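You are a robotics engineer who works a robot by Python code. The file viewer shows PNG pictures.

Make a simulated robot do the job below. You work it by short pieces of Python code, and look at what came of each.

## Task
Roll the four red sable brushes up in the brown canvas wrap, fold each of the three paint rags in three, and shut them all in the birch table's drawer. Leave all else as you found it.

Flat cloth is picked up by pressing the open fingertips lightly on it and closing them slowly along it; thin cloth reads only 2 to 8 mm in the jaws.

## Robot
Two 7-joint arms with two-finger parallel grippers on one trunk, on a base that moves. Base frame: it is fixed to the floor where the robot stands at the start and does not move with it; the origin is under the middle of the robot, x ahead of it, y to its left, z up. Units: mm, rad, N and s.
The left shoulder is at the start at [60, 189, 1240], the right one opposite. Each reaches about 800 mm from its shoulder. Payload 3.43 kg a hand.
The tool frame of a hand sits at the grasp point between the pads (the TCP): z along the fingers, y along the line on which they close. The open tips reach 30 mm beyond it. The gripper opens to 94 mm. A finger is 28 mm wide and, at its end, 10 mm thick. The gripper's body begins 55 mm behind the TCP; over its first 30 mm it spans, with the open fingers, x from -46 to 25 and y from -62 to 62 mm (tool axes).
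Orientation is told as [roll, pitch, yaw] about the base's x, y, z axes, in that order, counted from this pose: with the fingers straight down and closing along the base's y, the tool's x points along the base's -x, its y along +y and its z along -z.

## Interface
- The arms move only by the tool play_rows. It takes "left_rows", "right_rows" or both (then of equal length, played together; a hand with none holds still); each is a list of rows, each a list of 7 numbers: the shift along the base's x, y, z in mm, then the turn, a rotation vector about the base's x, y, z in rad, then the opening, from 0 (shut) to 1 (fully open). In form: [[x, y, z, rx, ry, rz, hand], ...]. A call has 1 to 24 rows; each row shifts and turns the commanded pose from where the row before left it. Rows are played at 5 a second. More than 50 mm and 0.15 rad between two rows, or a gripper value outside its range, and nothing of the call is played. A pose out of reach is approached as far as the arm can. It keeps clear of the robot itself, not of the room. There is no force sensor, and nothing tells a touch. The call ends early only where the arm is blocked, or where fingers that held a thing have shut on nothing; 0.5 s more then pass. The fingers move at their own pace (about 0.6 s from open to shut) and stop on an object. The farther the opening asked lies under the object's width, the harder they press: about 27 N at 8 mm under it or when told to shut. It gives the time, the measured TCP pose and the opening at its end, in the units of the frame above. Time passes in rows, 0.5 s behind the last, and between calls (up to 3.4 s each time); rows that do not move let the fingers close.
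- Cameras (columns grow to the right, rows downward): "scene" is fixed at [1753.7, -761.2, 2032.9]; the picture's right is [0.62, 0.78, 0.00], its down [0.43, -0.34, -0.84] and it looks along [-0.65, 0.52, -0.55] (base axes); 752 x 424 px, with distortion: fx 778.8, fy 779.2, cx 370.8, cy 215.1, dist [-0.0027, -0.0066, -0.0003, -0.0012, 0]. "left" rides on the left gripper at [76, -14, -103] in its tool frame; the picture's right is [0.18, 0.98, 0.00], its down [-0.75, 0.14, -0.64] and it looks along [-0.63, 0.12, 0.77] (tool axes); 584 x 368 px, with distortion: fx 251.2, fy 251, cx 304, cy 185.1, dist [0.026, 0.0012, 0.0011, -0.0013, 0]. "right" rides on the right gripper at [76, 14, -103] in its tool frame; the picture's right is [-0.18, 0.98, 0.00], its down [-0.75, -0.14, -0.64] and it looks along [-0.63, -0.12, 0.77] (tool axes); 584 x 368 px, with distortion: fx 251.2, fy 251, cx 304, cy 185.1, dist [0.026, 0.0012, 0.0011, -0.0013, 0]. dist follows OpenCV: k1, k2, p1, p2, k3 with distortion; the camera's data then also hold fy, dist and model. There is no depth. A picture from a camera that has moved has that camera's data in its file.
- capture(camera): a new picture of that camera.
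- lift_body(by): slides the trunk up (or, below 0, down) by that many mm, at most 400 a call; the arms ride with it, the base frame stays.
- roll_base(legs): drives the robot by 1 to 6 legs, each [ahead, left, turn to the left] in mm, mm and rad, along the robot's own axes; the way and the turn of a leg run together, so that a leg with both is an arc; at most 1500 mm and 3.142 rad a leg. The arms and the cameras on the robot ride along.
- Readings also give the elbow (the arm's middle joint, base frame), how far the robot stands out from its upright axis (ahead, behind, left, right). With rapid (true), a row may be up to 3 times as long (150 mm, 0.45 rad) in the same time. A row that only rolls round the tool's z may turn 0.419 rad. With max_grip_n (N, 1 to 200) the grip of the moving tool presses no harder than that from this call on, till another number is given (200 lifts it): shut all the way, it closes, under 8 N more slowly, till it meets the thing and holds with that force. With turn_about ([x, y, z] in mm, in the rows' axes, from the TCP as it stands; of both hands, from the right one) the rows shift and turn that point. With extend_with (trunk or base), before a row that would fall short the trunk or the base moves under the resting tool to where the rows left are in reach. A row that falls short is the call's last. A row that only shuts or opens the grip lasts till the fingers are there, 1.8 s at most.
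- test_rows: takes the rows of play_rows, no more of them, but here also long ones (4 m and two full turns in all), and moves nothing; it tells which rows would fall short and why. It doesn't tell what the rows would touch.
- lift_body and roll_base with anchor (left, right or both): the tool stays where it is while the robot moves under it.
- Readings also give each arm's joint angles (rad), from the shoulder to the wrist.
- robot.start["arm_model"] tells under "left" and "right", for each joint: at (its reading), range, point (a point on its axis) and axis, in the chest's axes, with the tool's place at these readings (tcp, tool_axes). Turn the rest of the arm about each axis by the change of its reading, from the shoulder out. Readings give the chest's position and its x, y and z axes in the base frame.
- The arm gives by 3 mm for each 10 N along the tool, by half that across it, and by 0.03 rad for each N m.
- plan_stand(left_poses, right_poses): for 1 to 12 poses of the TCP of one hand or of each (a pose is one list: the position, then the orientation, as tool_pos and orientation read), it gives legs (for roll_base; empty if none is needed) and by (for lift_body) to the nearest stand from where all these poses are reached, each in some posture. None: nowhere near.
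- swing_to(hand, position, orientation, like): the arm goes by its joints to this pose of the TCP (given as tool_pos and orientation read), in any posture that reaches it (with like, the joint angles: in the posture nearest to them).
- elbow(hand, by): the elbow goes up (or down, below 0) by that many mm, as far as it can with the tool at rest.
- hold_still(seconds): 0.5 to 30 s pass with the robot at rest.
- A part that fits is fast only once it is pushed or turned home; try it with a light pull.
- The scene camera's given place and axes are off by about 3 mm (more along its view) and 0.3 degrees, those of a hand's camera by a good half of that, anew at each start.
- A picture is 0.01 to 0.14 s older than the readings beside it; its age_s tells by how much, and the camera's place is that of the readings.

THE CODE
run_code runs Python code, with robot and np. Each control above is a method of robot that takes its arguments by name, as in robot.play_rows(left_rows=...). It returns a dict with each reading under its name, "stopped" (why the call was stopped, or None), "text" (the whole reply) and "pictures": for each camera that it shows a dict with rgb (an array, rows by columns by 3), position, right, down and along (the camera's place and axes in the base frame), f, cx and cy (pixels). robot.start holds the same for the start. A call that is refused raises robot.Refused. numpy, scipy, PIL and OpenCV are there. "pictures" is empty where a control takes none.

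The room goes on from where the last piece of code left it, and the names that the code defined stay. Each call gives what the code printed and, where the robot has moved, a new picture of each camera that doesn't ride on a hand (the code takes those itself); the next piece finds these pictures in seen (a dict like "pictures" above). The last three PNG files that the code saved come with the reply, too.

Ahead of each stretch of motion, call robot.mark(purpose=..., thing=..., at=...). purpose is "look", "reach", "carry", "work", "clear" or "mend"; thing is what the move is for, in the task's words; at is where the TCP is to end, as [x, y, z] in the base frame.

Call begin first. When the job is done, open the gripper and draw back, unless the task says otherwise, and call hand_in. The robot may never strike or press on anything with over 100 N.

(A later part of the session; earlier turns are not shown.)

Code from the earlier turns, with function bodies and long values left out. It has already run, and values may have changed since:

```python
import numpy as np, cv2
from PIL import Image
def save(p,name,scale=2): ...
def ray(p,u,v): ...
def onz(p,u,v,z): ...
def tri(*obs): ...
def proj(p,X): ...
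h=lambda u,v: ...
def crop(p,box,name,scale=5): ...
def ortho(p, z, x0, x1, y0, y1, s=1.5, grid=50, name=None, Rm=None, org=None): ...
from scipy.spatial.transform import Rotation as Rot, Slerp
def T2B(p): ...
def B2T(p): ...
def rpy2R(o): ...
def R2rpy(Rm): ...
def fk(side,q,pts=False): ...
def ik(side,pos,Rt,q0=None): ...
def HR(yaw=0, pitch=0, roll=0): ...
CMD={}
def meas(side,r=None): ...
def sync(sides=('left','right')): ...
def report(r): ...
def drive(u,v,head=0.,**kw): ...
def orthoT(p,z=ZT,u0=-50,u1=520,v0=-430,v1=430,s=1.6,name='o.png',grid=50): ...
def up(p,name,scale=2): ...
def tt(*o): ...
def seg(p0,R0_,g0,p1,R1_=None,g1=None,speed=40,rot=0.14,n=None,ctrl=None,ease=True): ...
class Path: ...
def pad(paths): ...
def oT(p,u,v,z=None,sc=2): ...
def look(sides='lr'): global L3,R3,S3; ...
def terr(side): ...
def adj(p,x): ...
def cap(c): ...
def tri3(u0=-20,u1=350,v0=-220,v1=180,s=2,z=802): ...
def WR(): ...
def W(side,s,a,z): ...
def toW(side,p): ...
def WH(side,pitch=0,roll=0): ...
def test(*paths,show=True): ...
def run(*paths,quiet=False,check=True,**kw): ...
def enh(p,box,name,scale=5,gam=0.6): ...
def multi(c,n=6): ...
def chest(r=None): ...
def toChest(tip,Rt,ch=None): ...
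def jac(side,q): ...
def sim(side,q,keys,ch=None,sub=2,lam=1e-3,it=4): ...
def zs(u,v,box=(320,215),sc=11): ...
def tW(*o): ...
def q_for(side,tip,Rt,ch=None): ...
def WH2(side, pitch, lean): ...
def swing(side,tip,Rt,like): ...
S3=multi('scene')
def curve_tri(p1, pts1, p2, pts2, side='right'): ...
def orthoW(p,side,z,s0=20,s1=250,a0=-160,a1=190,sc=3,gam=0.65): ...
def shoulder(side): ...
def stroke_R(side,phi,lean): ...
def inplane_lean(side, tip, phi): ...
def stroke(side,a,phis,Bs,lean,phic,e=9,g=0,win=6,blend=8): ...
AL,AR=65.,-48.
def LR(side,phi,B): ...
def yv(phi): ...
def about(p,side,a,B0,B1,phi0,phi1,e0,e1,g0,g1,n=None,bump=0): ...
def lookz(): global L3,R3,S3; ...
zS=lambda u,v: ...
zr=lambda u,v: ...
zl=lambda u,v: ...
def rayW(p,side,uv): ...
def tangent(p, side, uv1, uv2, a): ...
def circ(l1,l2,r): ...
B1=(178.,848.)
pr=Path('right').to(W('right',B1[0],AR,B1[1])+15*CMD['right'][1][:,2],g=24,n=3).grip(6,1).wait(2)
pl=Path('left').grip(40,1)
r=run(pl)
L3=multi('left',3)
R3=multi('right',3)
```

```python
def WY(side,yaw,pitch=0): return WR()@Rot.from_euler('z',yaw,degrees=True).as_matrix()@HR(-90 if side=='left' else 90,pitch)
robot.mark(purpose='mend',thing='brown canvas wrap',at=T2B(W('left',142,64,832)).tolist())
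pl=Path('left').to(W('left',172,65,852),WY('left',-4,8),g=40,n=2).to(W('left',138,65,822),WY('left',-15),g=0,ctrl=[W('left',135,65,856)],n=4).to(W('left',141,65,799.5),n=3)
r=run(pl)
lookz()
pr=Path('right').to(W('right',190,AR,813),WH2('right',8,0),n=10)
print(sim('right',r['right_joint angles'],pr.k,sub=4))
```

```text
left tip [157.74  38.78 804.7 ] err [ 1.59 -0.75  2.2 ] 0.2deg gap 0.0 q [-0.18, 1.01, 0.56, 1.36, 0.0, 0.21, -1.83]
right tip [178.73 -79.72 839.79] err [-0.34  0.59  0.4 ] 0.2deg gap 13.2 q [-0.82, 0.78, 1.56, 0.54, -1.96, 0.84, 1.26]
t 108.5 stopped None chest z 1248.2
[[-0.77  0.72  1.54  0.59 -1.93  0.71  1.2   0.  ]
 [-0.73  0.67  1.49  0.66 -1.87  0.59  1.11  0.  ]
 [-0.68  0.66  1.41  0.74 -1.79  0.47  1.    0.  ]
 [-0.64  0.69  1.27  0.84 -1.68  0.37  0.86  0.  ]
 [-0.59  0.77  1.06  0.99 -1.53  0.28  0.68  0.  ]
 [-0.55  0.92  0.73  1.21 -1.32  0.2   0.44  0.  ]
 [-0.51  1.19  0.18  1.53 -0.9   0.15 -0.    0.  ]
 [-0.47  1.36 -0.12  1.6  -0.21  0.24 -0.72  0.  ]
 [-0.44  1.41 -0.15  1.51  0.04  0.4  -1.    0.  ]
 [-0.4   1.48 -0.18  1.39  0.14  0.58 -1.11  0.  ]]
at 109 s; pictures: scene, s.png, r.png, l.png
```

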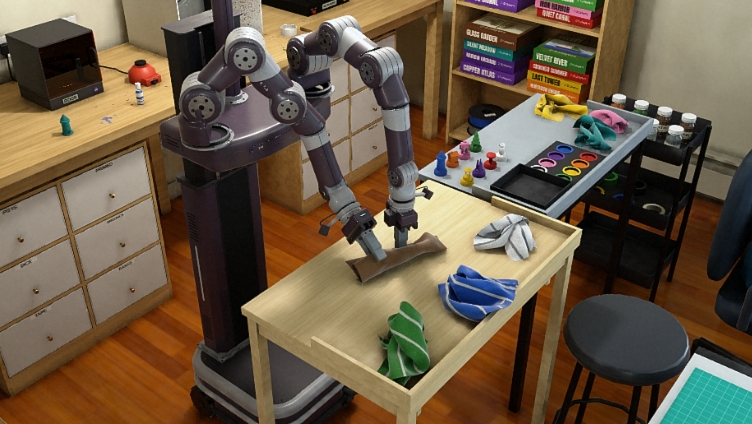

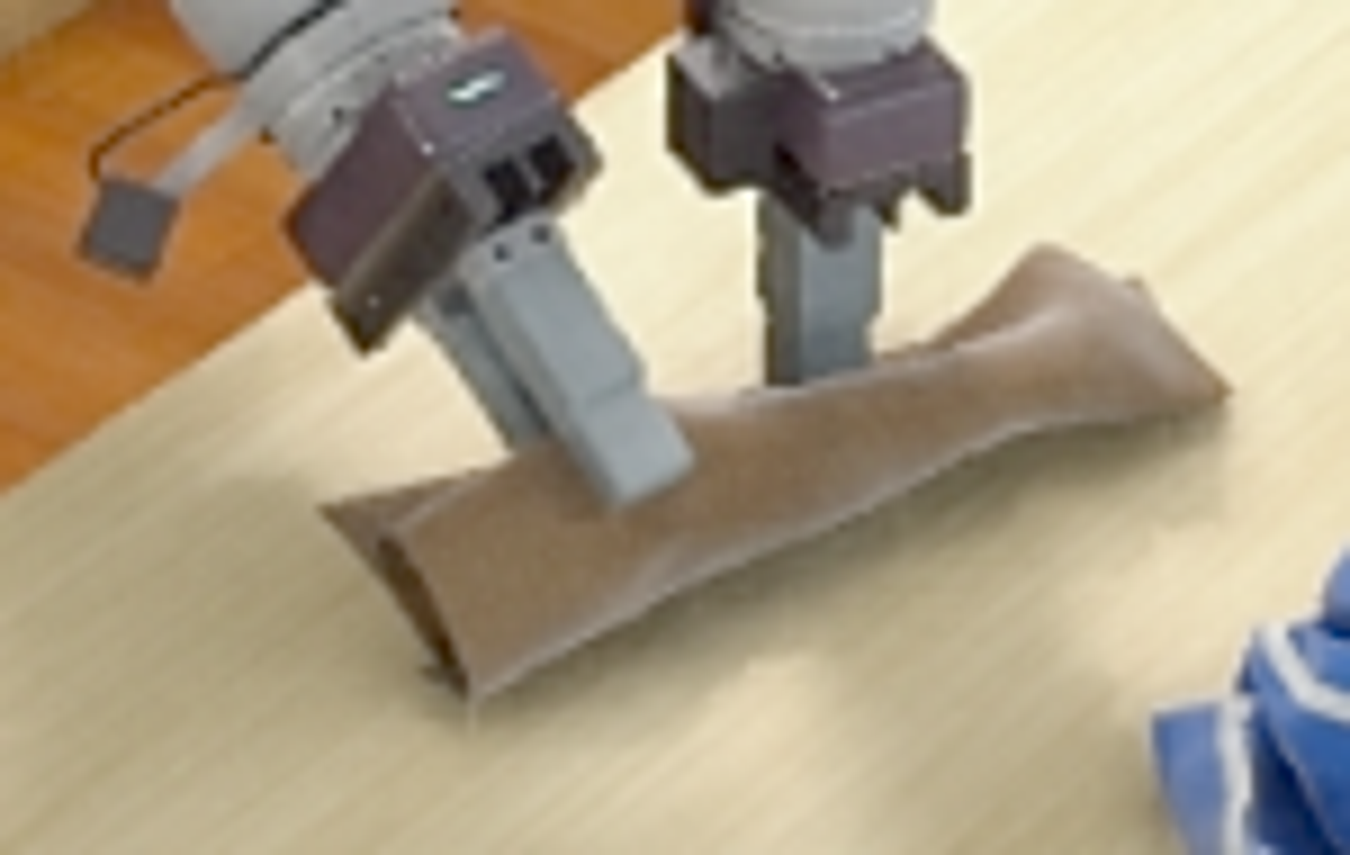

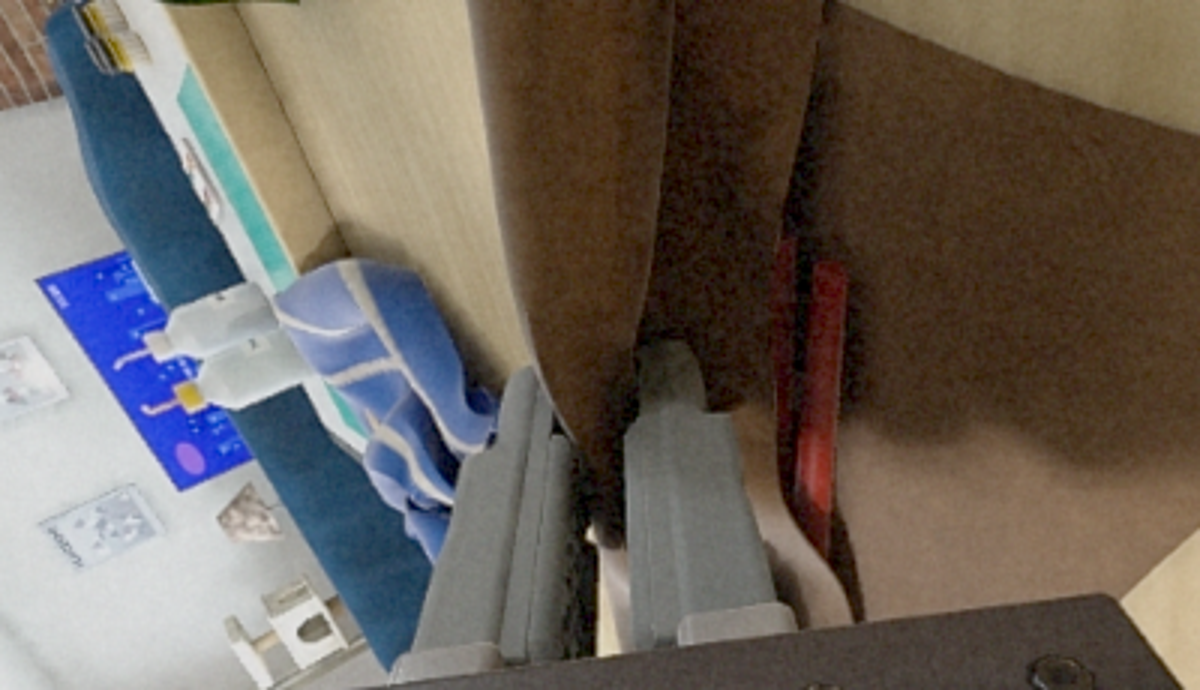

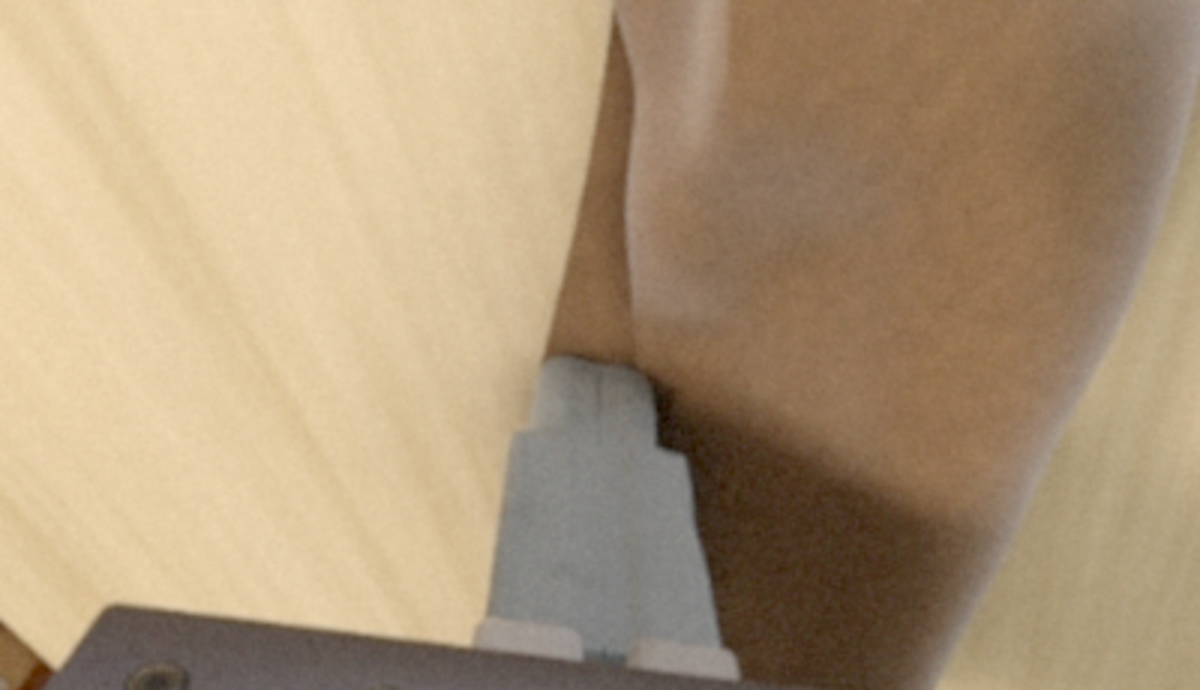

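```python
pl=Path('left').to(W('left',136,66,808),n=1).to(W('left',131.5,67,806),n=1).to(W('left',131.5,67,799.5),n=2)
r=run(pl)
lookz()
```

```text
left tip [147.93  42.44 804.  ] err [ 0.8  -0.71  1.5 ] 0.2deg gap 0.0 q [-0.18, 1.0, 0.58, 1.39, -0.0, 0.18, -1.83]
right tip [178.8  -79.86 839.89] err [-0.26  0.45  0.5 ] 0.2deg gap 13.0 q [-0.82, 0.78, 1.56, 0.54, -1.96, 0.84, 1.27]
t 109.8 stopped None chest z 1248.2
at 110 s; pictures: scene, s.png, r.png, l.png
```

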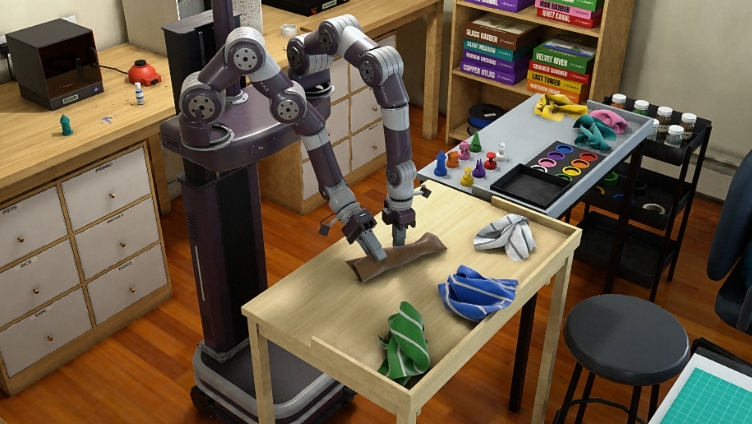

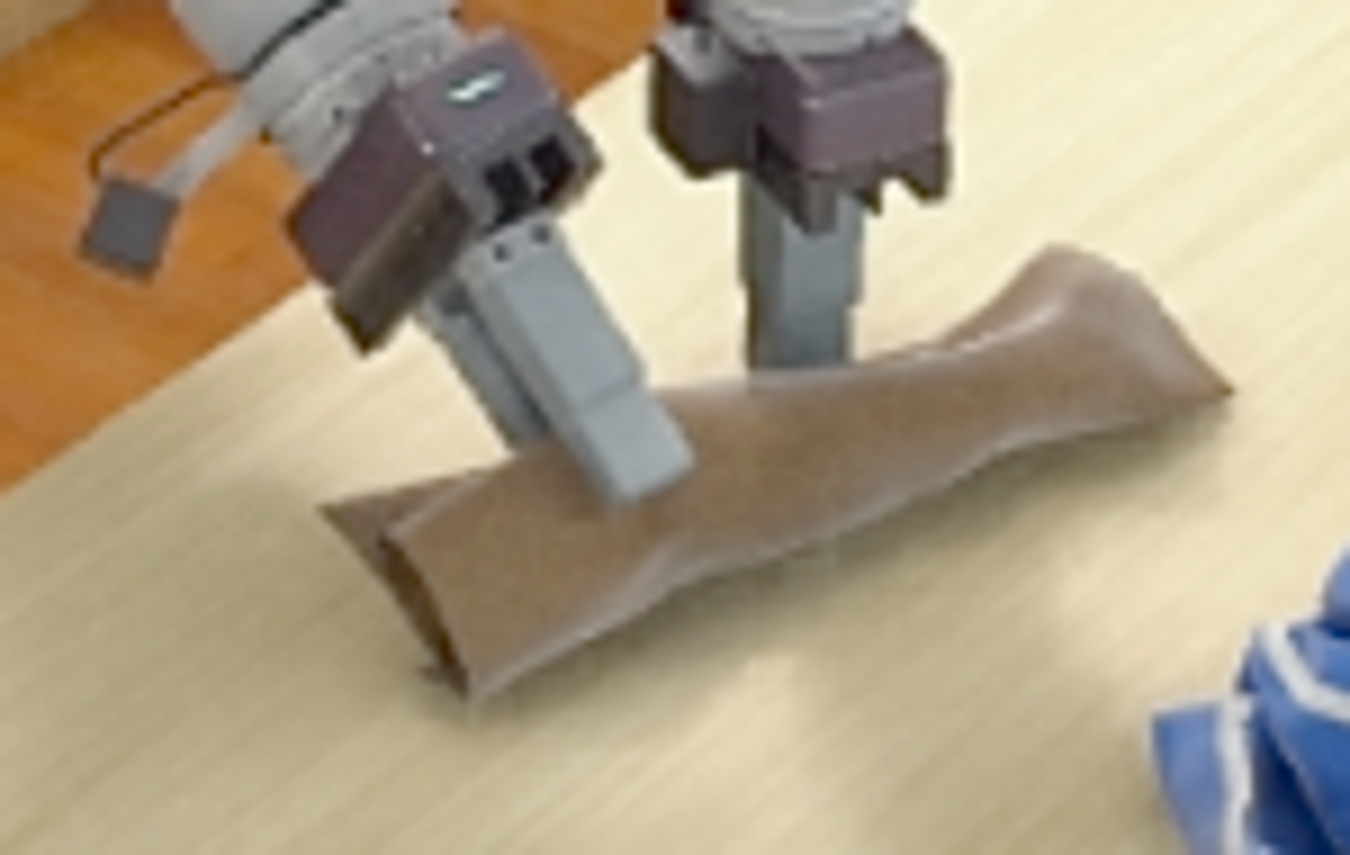

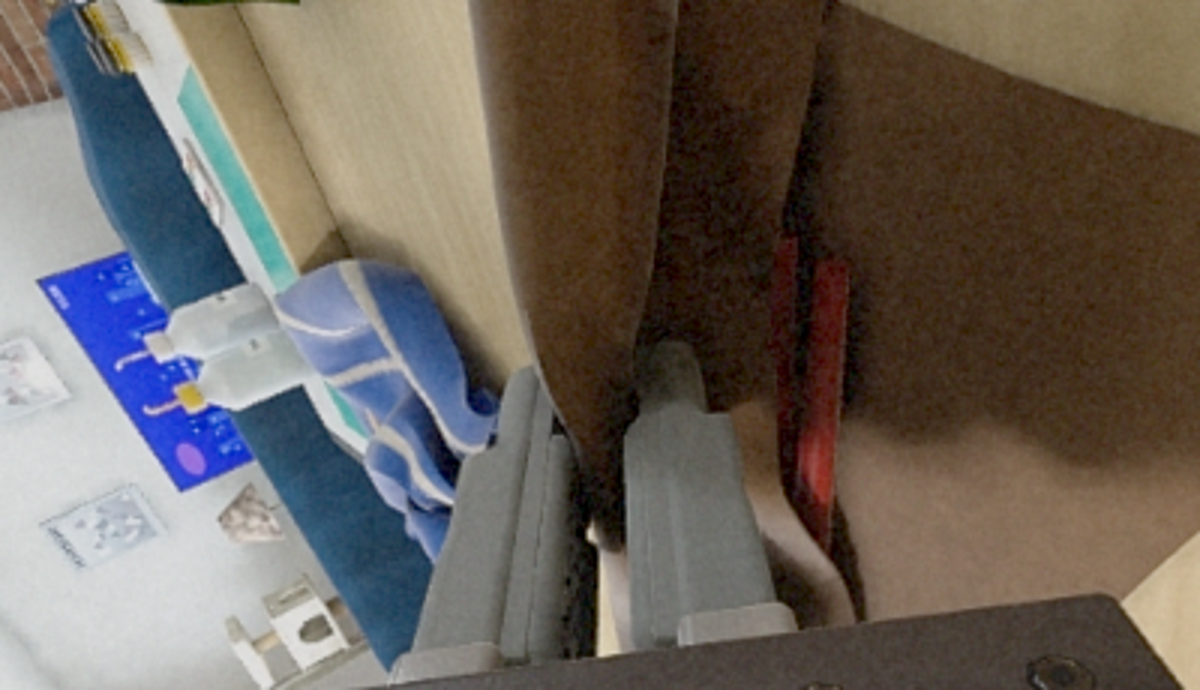

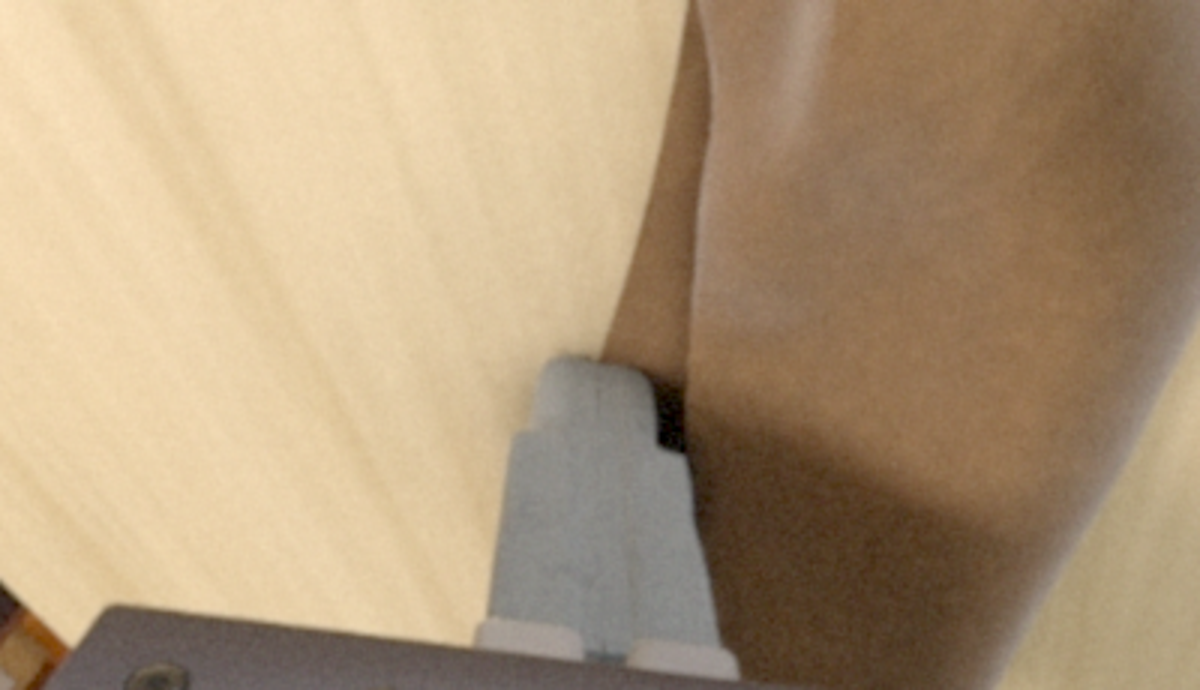

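```python
pl=Path('left').to(W('left',131,67,798.6),WY('left',-15,2),n=1).to(W('left',48,60,797.8),WY('left',0,2),n=9)
pr=Path('right').wait(1).to(W('right',190,AR,814),WH2('right',8,0),n=9)
robot.mark(purpose='mend',thing='brown canvas wrap',at=T2B(pr.cur[0]+[0,0,30]).tolist())
r=run(pl,pr)
lookz()
```

```text
left tip [ 66.65  49.49 803.21] err [ 2.96 -1.26  2.41] 0.3deg gap 0.0 q [-0.2, 0.89, 0.7, 1.62, 0.04, -0.04, -1.58]
right tip [177.07 -81.18 813.49] err [-1.71 -0.92 -0.51] 0.2deg gap 13.2 q [-0.41, 1.44, -0.13, 1.39, 0.14, 0.56, -1.12]
t 112.3 stopped None chest z 1247.6
at 112 s; pictures: scene, s.png, r.png, l.png
```

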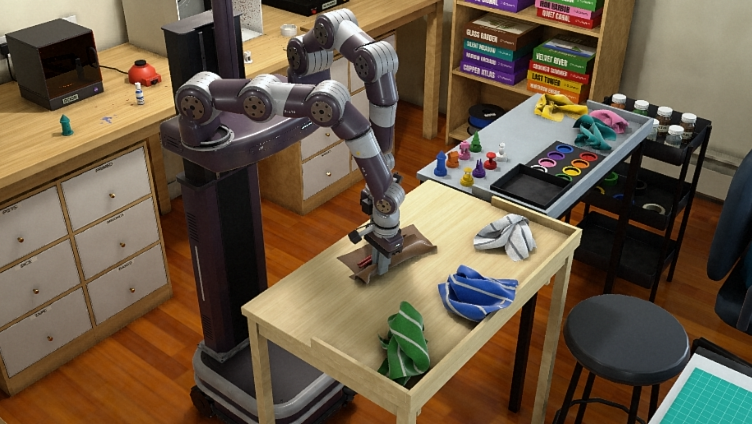

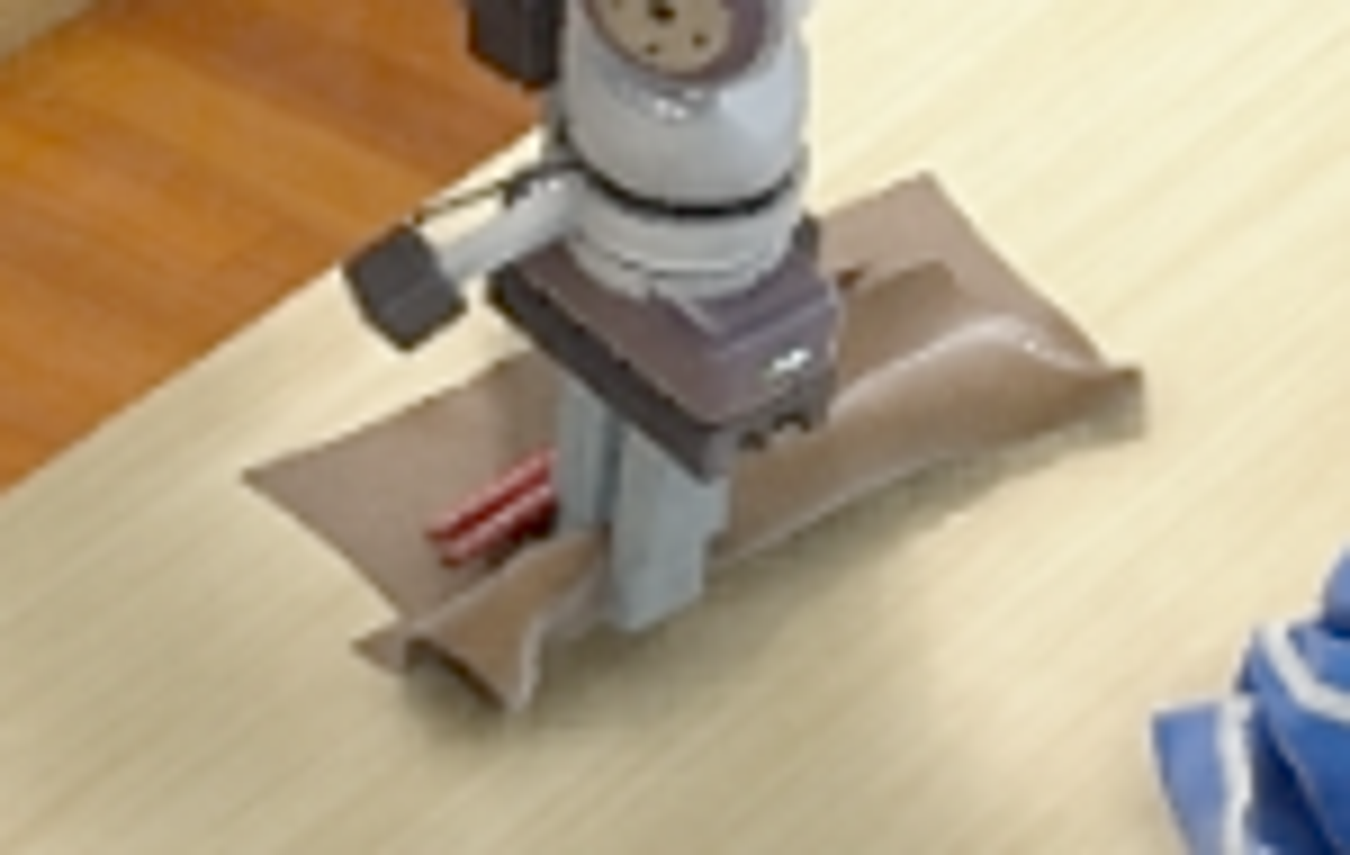

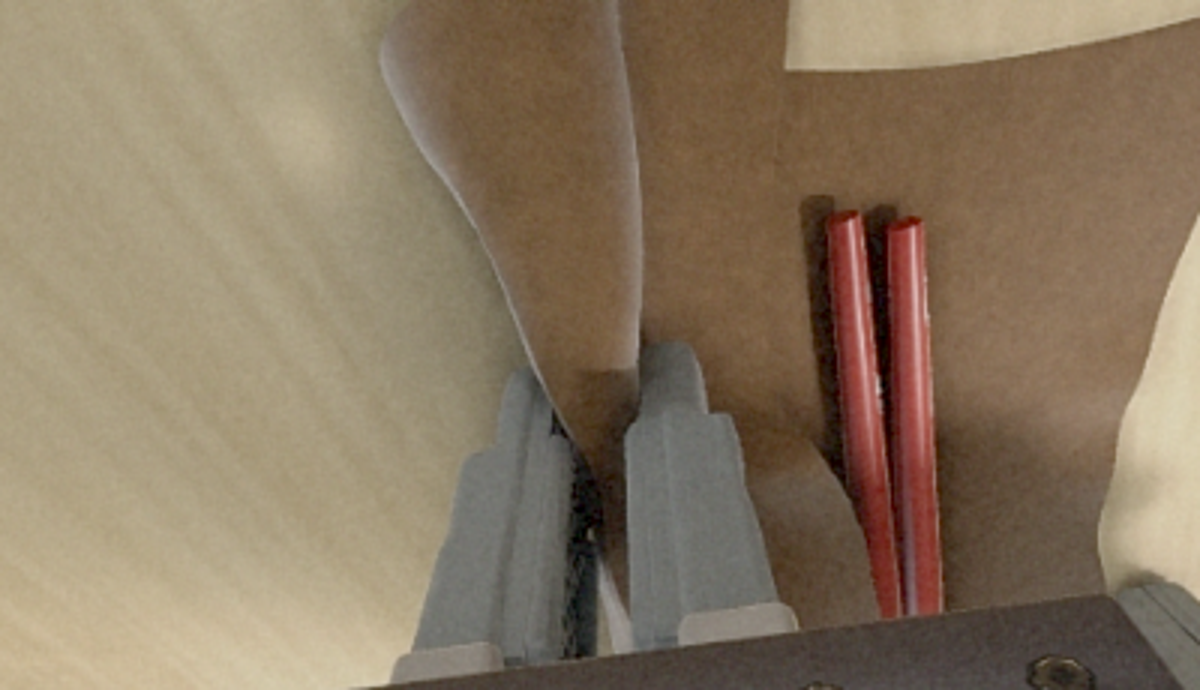

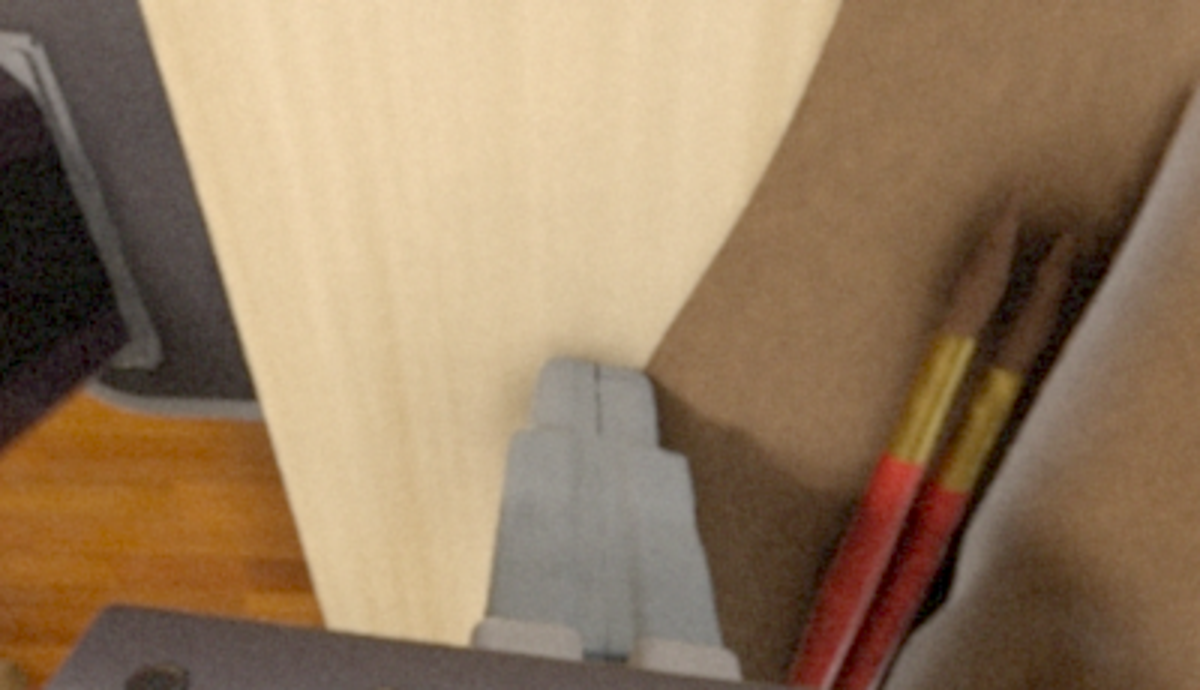

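```python
def mapW(zh=806):
    a=orthoW(L3,'left',zh,sc=2.6); b=orthoW(R3,'right',zh,sc=2.6); c=orthoW(S3,'right',zh-2,sc=2.6)
    Image.fromarray(np.vstack([np.hstack([a,b]),np.hstack([c,c*0])])).save('o.png')
mapW(); enh(L3,(0,0,584,368),'l.png',2); enh(R3,(0,0,584,368),'r.png',2)
```

```text
at 112 s; pictures: o.png, l.png, r.png
```

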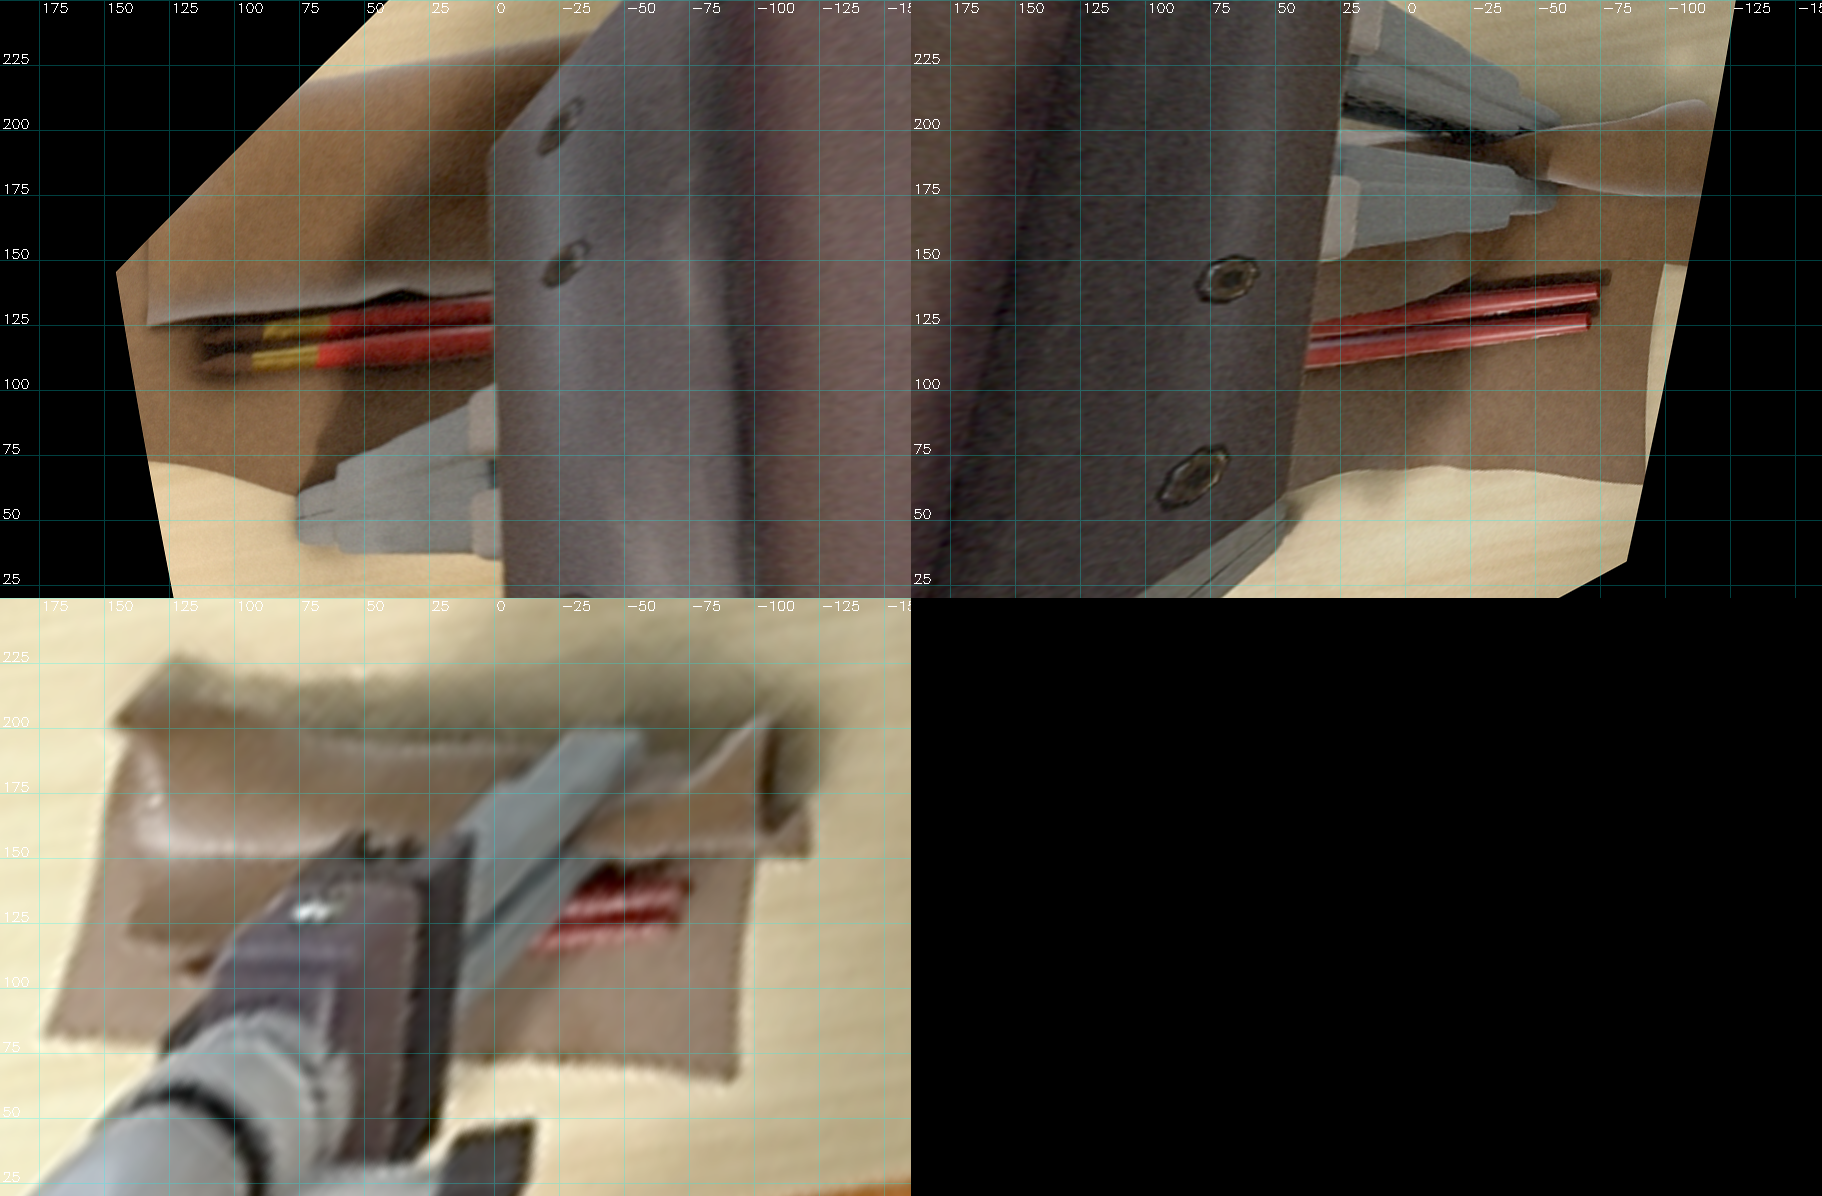

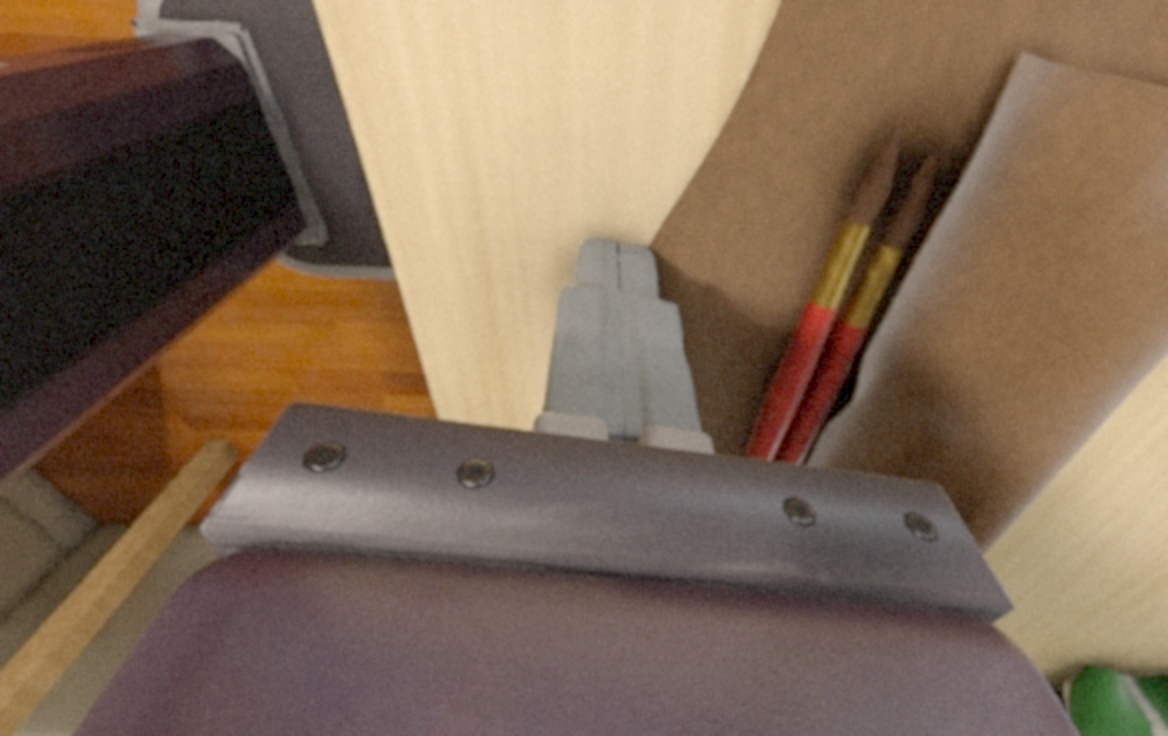

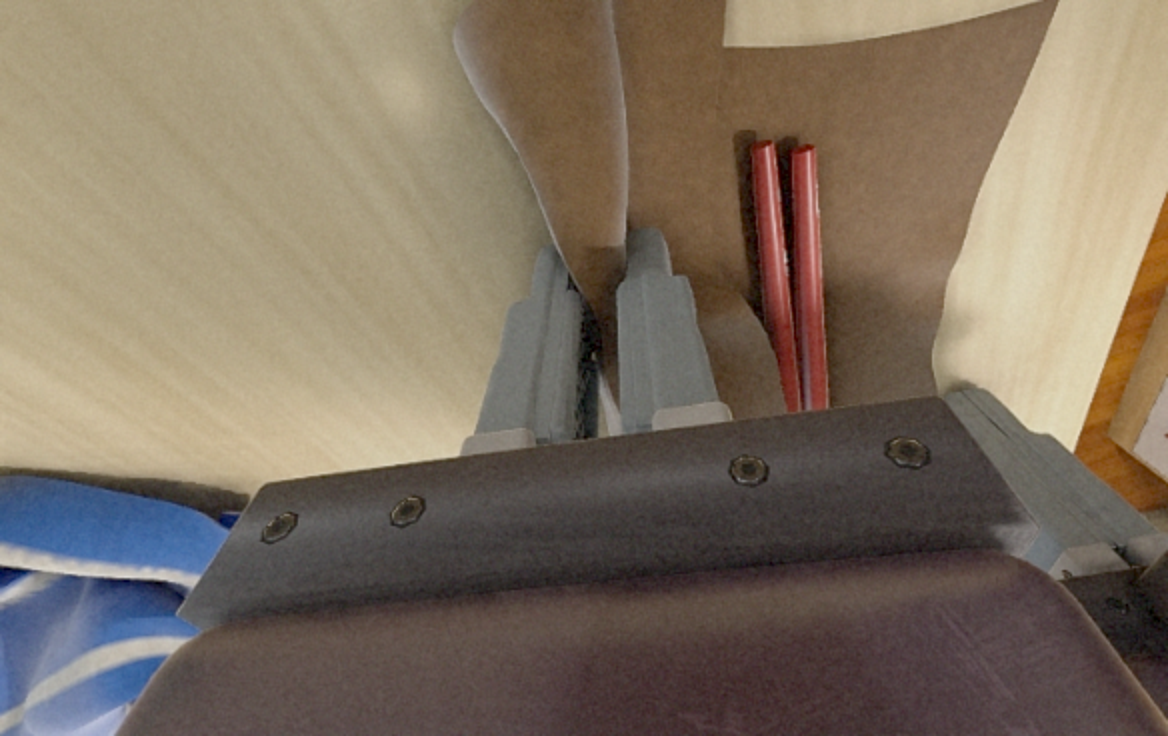

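```python
robot.mark(purpose='mend',thing='brown canvas wrap',at=T2B(W('right',185,-104,860)).tolist())
pr=Path('right').to(W('right',208,AR,812),WH2('right',8,0),n=3).to(None,g=26,n=1).to(W('right',210,AR-3,850),n=2).to(W('right',185,-104,842),WH('right'),g=30,n=4)
pl=Path('left').by([0,0,12],n=1).to(W('left',148,124,842),WH('left'),g=30,ctrl=[W('left',60,70,850)],n=7)
r=run(pl,pr)
lookz(); mapW(); enh(L3,(110,0,510,230),'l.png',3); enh(R3,(100,0,500,230),'r.png',3)
```

```text
left tip [173.71  96.   845.9 ] err [ 0.43 -0.42  0.9 ] 0.0deg gap 30.0 q [-0.03, 0.93, 0.48, 1.46, -0.0, 0.26, -1.71]
right tip [ 163.67 -134.72  842.7 ] err [-0.46 -0.18  0.7 ] 0.2deg gap 29.0 q [-0.34, 1.2, -0.02, 1.72, 0.02, 0.24, -1.08]
t 114.8 stopped None chest z 1247.7
at 115 s; pictures: scene, o.png, l.png, r.png
```

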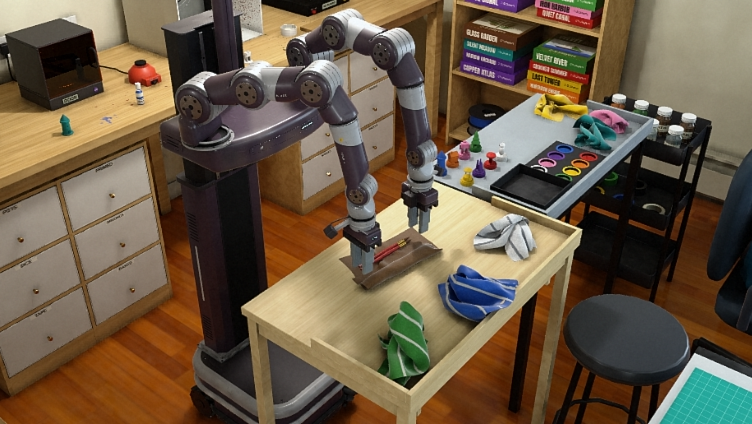

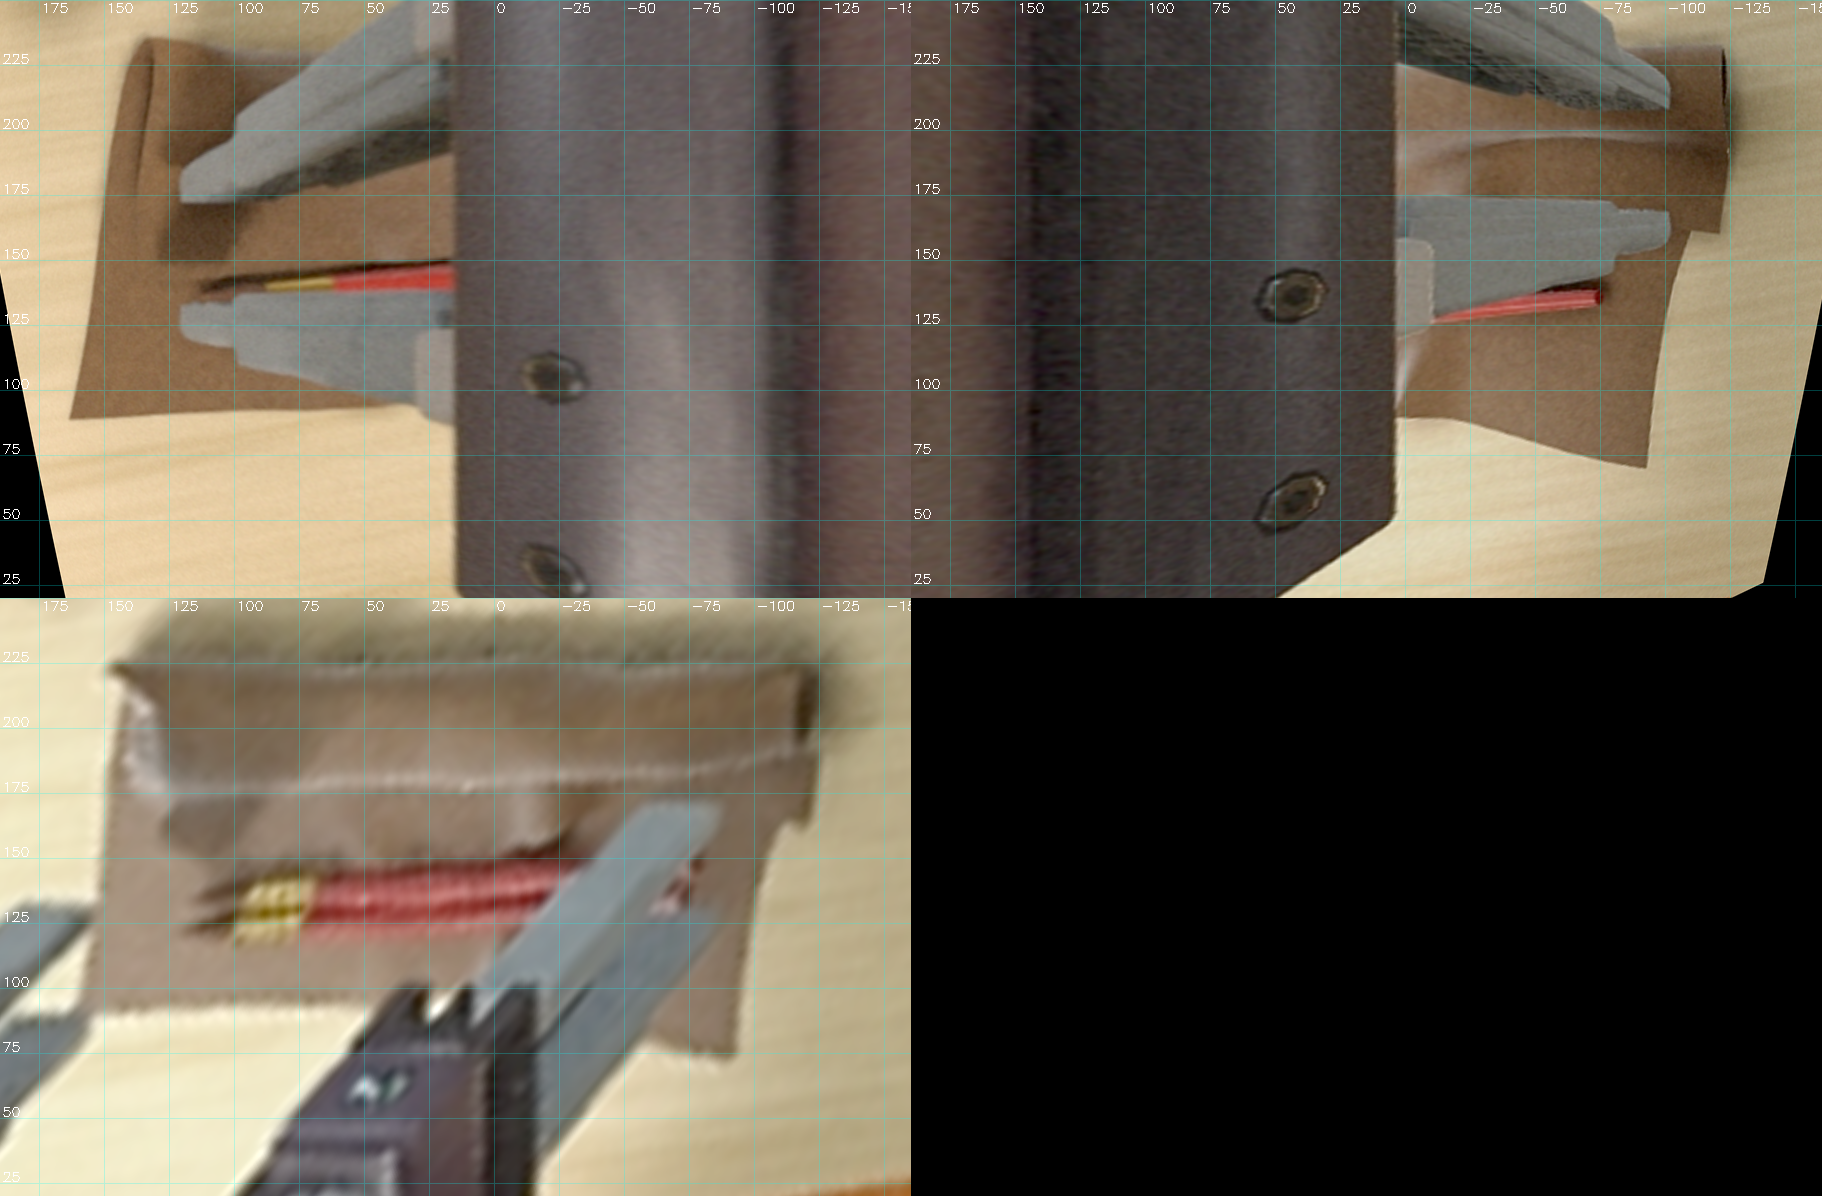

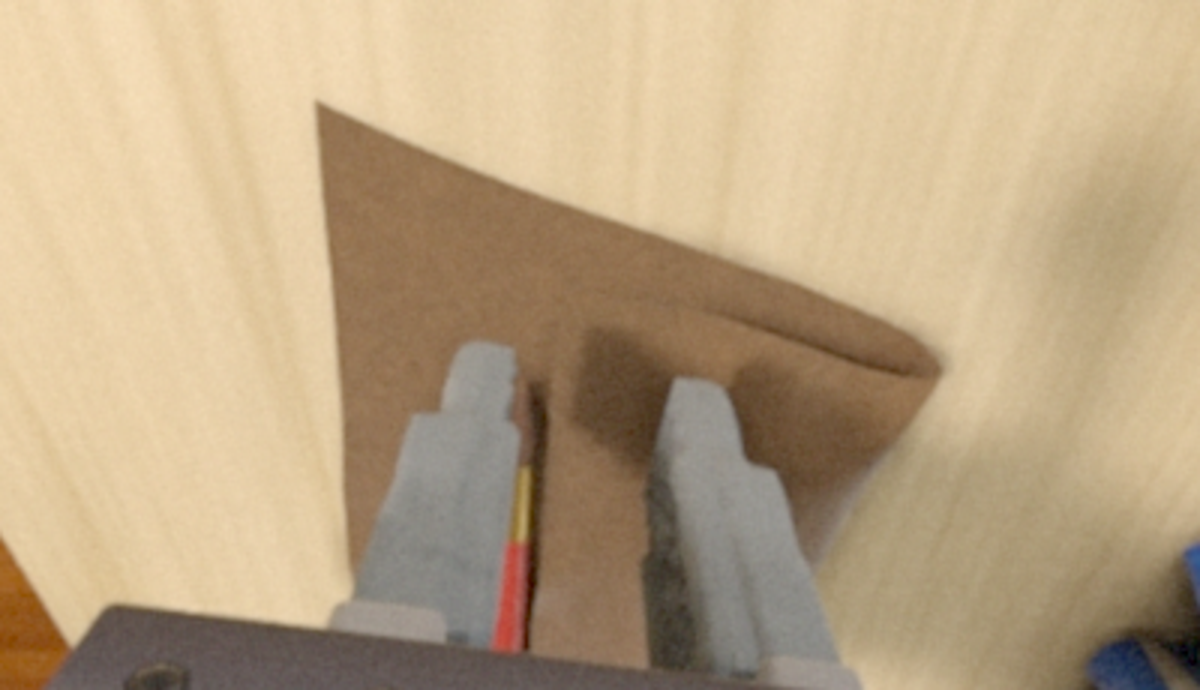

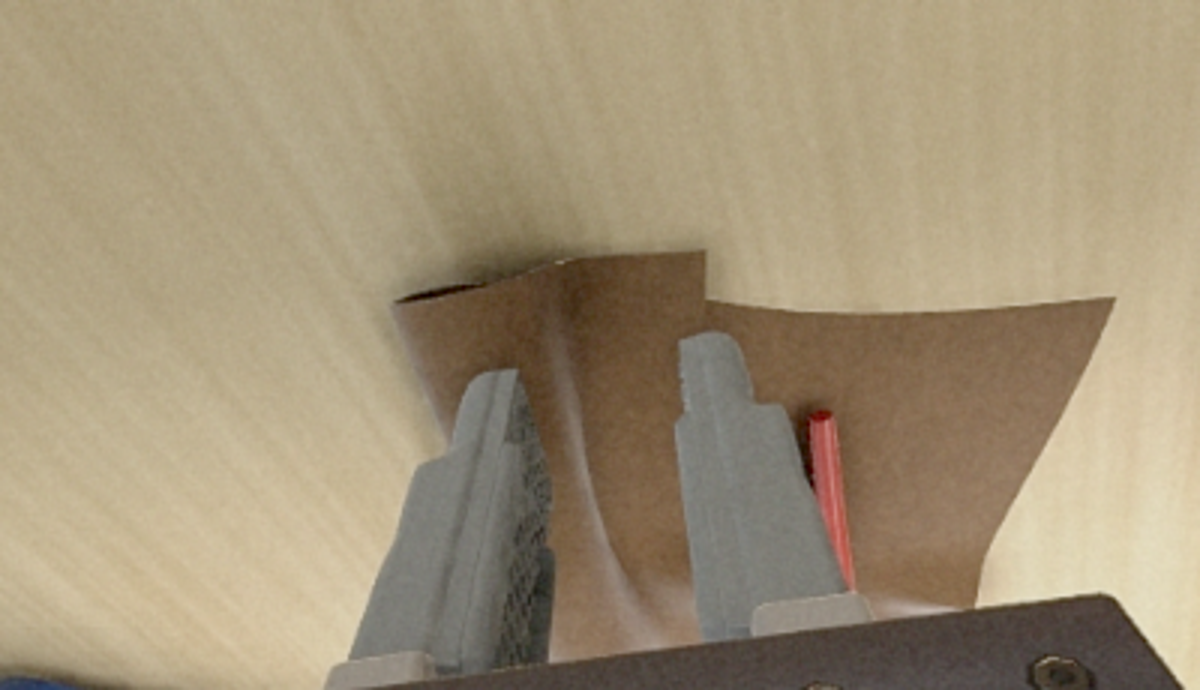

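```python
lookz()
print(meas('left'), meas('right'))
import inspect
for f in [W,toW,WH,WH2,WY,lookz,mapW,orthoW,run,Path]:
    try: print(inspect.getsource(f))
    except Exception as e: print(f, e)
```

```text
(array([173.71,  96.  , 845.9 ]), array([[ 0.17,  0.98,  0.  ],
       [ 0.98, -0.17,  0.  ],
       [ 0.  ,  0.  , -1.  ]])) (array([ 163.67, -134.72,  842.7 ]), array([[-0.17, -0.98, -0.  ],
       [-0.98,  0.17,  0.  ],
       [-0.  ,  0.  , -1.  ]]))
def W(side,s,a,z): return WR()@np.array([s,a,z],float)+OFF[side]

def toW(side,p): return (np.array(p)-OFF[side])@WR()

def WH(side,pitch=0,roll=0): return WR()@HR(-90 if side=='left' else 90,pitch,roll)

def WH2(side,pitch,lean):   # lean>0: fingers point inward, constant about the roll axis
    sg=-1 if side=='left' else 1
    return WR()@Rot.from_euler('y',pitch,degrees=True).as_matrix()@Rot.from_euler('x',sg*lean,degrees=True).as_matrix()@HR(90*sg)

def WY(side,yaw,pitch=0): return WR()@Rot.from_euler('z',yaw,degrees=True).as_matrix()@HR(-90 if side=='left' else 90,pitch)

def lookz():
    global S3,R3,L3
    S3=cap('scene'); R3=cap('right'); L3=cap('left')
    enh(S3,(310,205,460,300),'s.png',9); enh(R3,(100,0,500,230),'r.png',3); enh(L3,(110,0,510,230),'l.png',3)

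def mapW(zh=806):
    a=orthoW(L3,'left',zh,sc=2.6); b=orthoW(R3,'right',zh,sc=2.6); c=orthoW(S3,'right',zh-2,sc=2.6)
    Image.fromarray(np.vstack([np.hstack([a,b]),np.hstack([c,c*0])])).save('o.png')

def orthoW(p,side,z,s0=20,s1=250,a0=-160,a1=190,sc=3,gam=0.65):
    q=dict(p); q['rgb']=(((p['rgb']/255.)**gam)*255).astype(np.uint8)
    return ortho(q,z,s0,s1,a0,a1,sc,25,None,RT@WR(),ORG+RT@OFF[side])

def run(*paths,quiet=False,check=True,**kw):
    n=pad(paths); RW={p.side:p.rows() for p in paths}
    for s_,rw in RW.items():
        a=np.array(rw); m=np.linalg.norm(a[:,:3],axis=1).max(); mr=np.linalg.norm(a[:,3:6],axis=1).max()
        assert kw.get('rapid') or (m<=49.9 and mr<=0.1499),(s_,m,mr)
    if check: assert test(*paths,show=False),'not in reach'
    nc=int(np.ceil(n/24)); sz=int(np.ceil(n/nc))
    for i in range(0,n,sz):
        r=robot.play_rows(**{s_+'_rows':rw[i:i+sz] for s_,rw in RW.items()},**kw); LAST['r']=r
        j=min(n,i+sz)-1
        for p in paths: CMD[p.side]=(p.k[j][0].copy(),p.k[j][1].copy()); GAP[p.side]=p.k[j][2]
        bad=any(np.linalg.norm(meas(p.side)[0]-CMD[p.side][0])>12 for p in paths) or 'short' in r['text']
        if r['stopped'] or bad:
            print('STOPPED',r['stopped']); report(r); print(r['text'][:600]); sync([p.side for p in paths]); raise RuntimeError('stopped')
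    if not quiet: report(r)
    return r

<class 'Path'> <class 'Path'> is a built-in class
at 115 s; pictures: s.png, r.png, l.png
```

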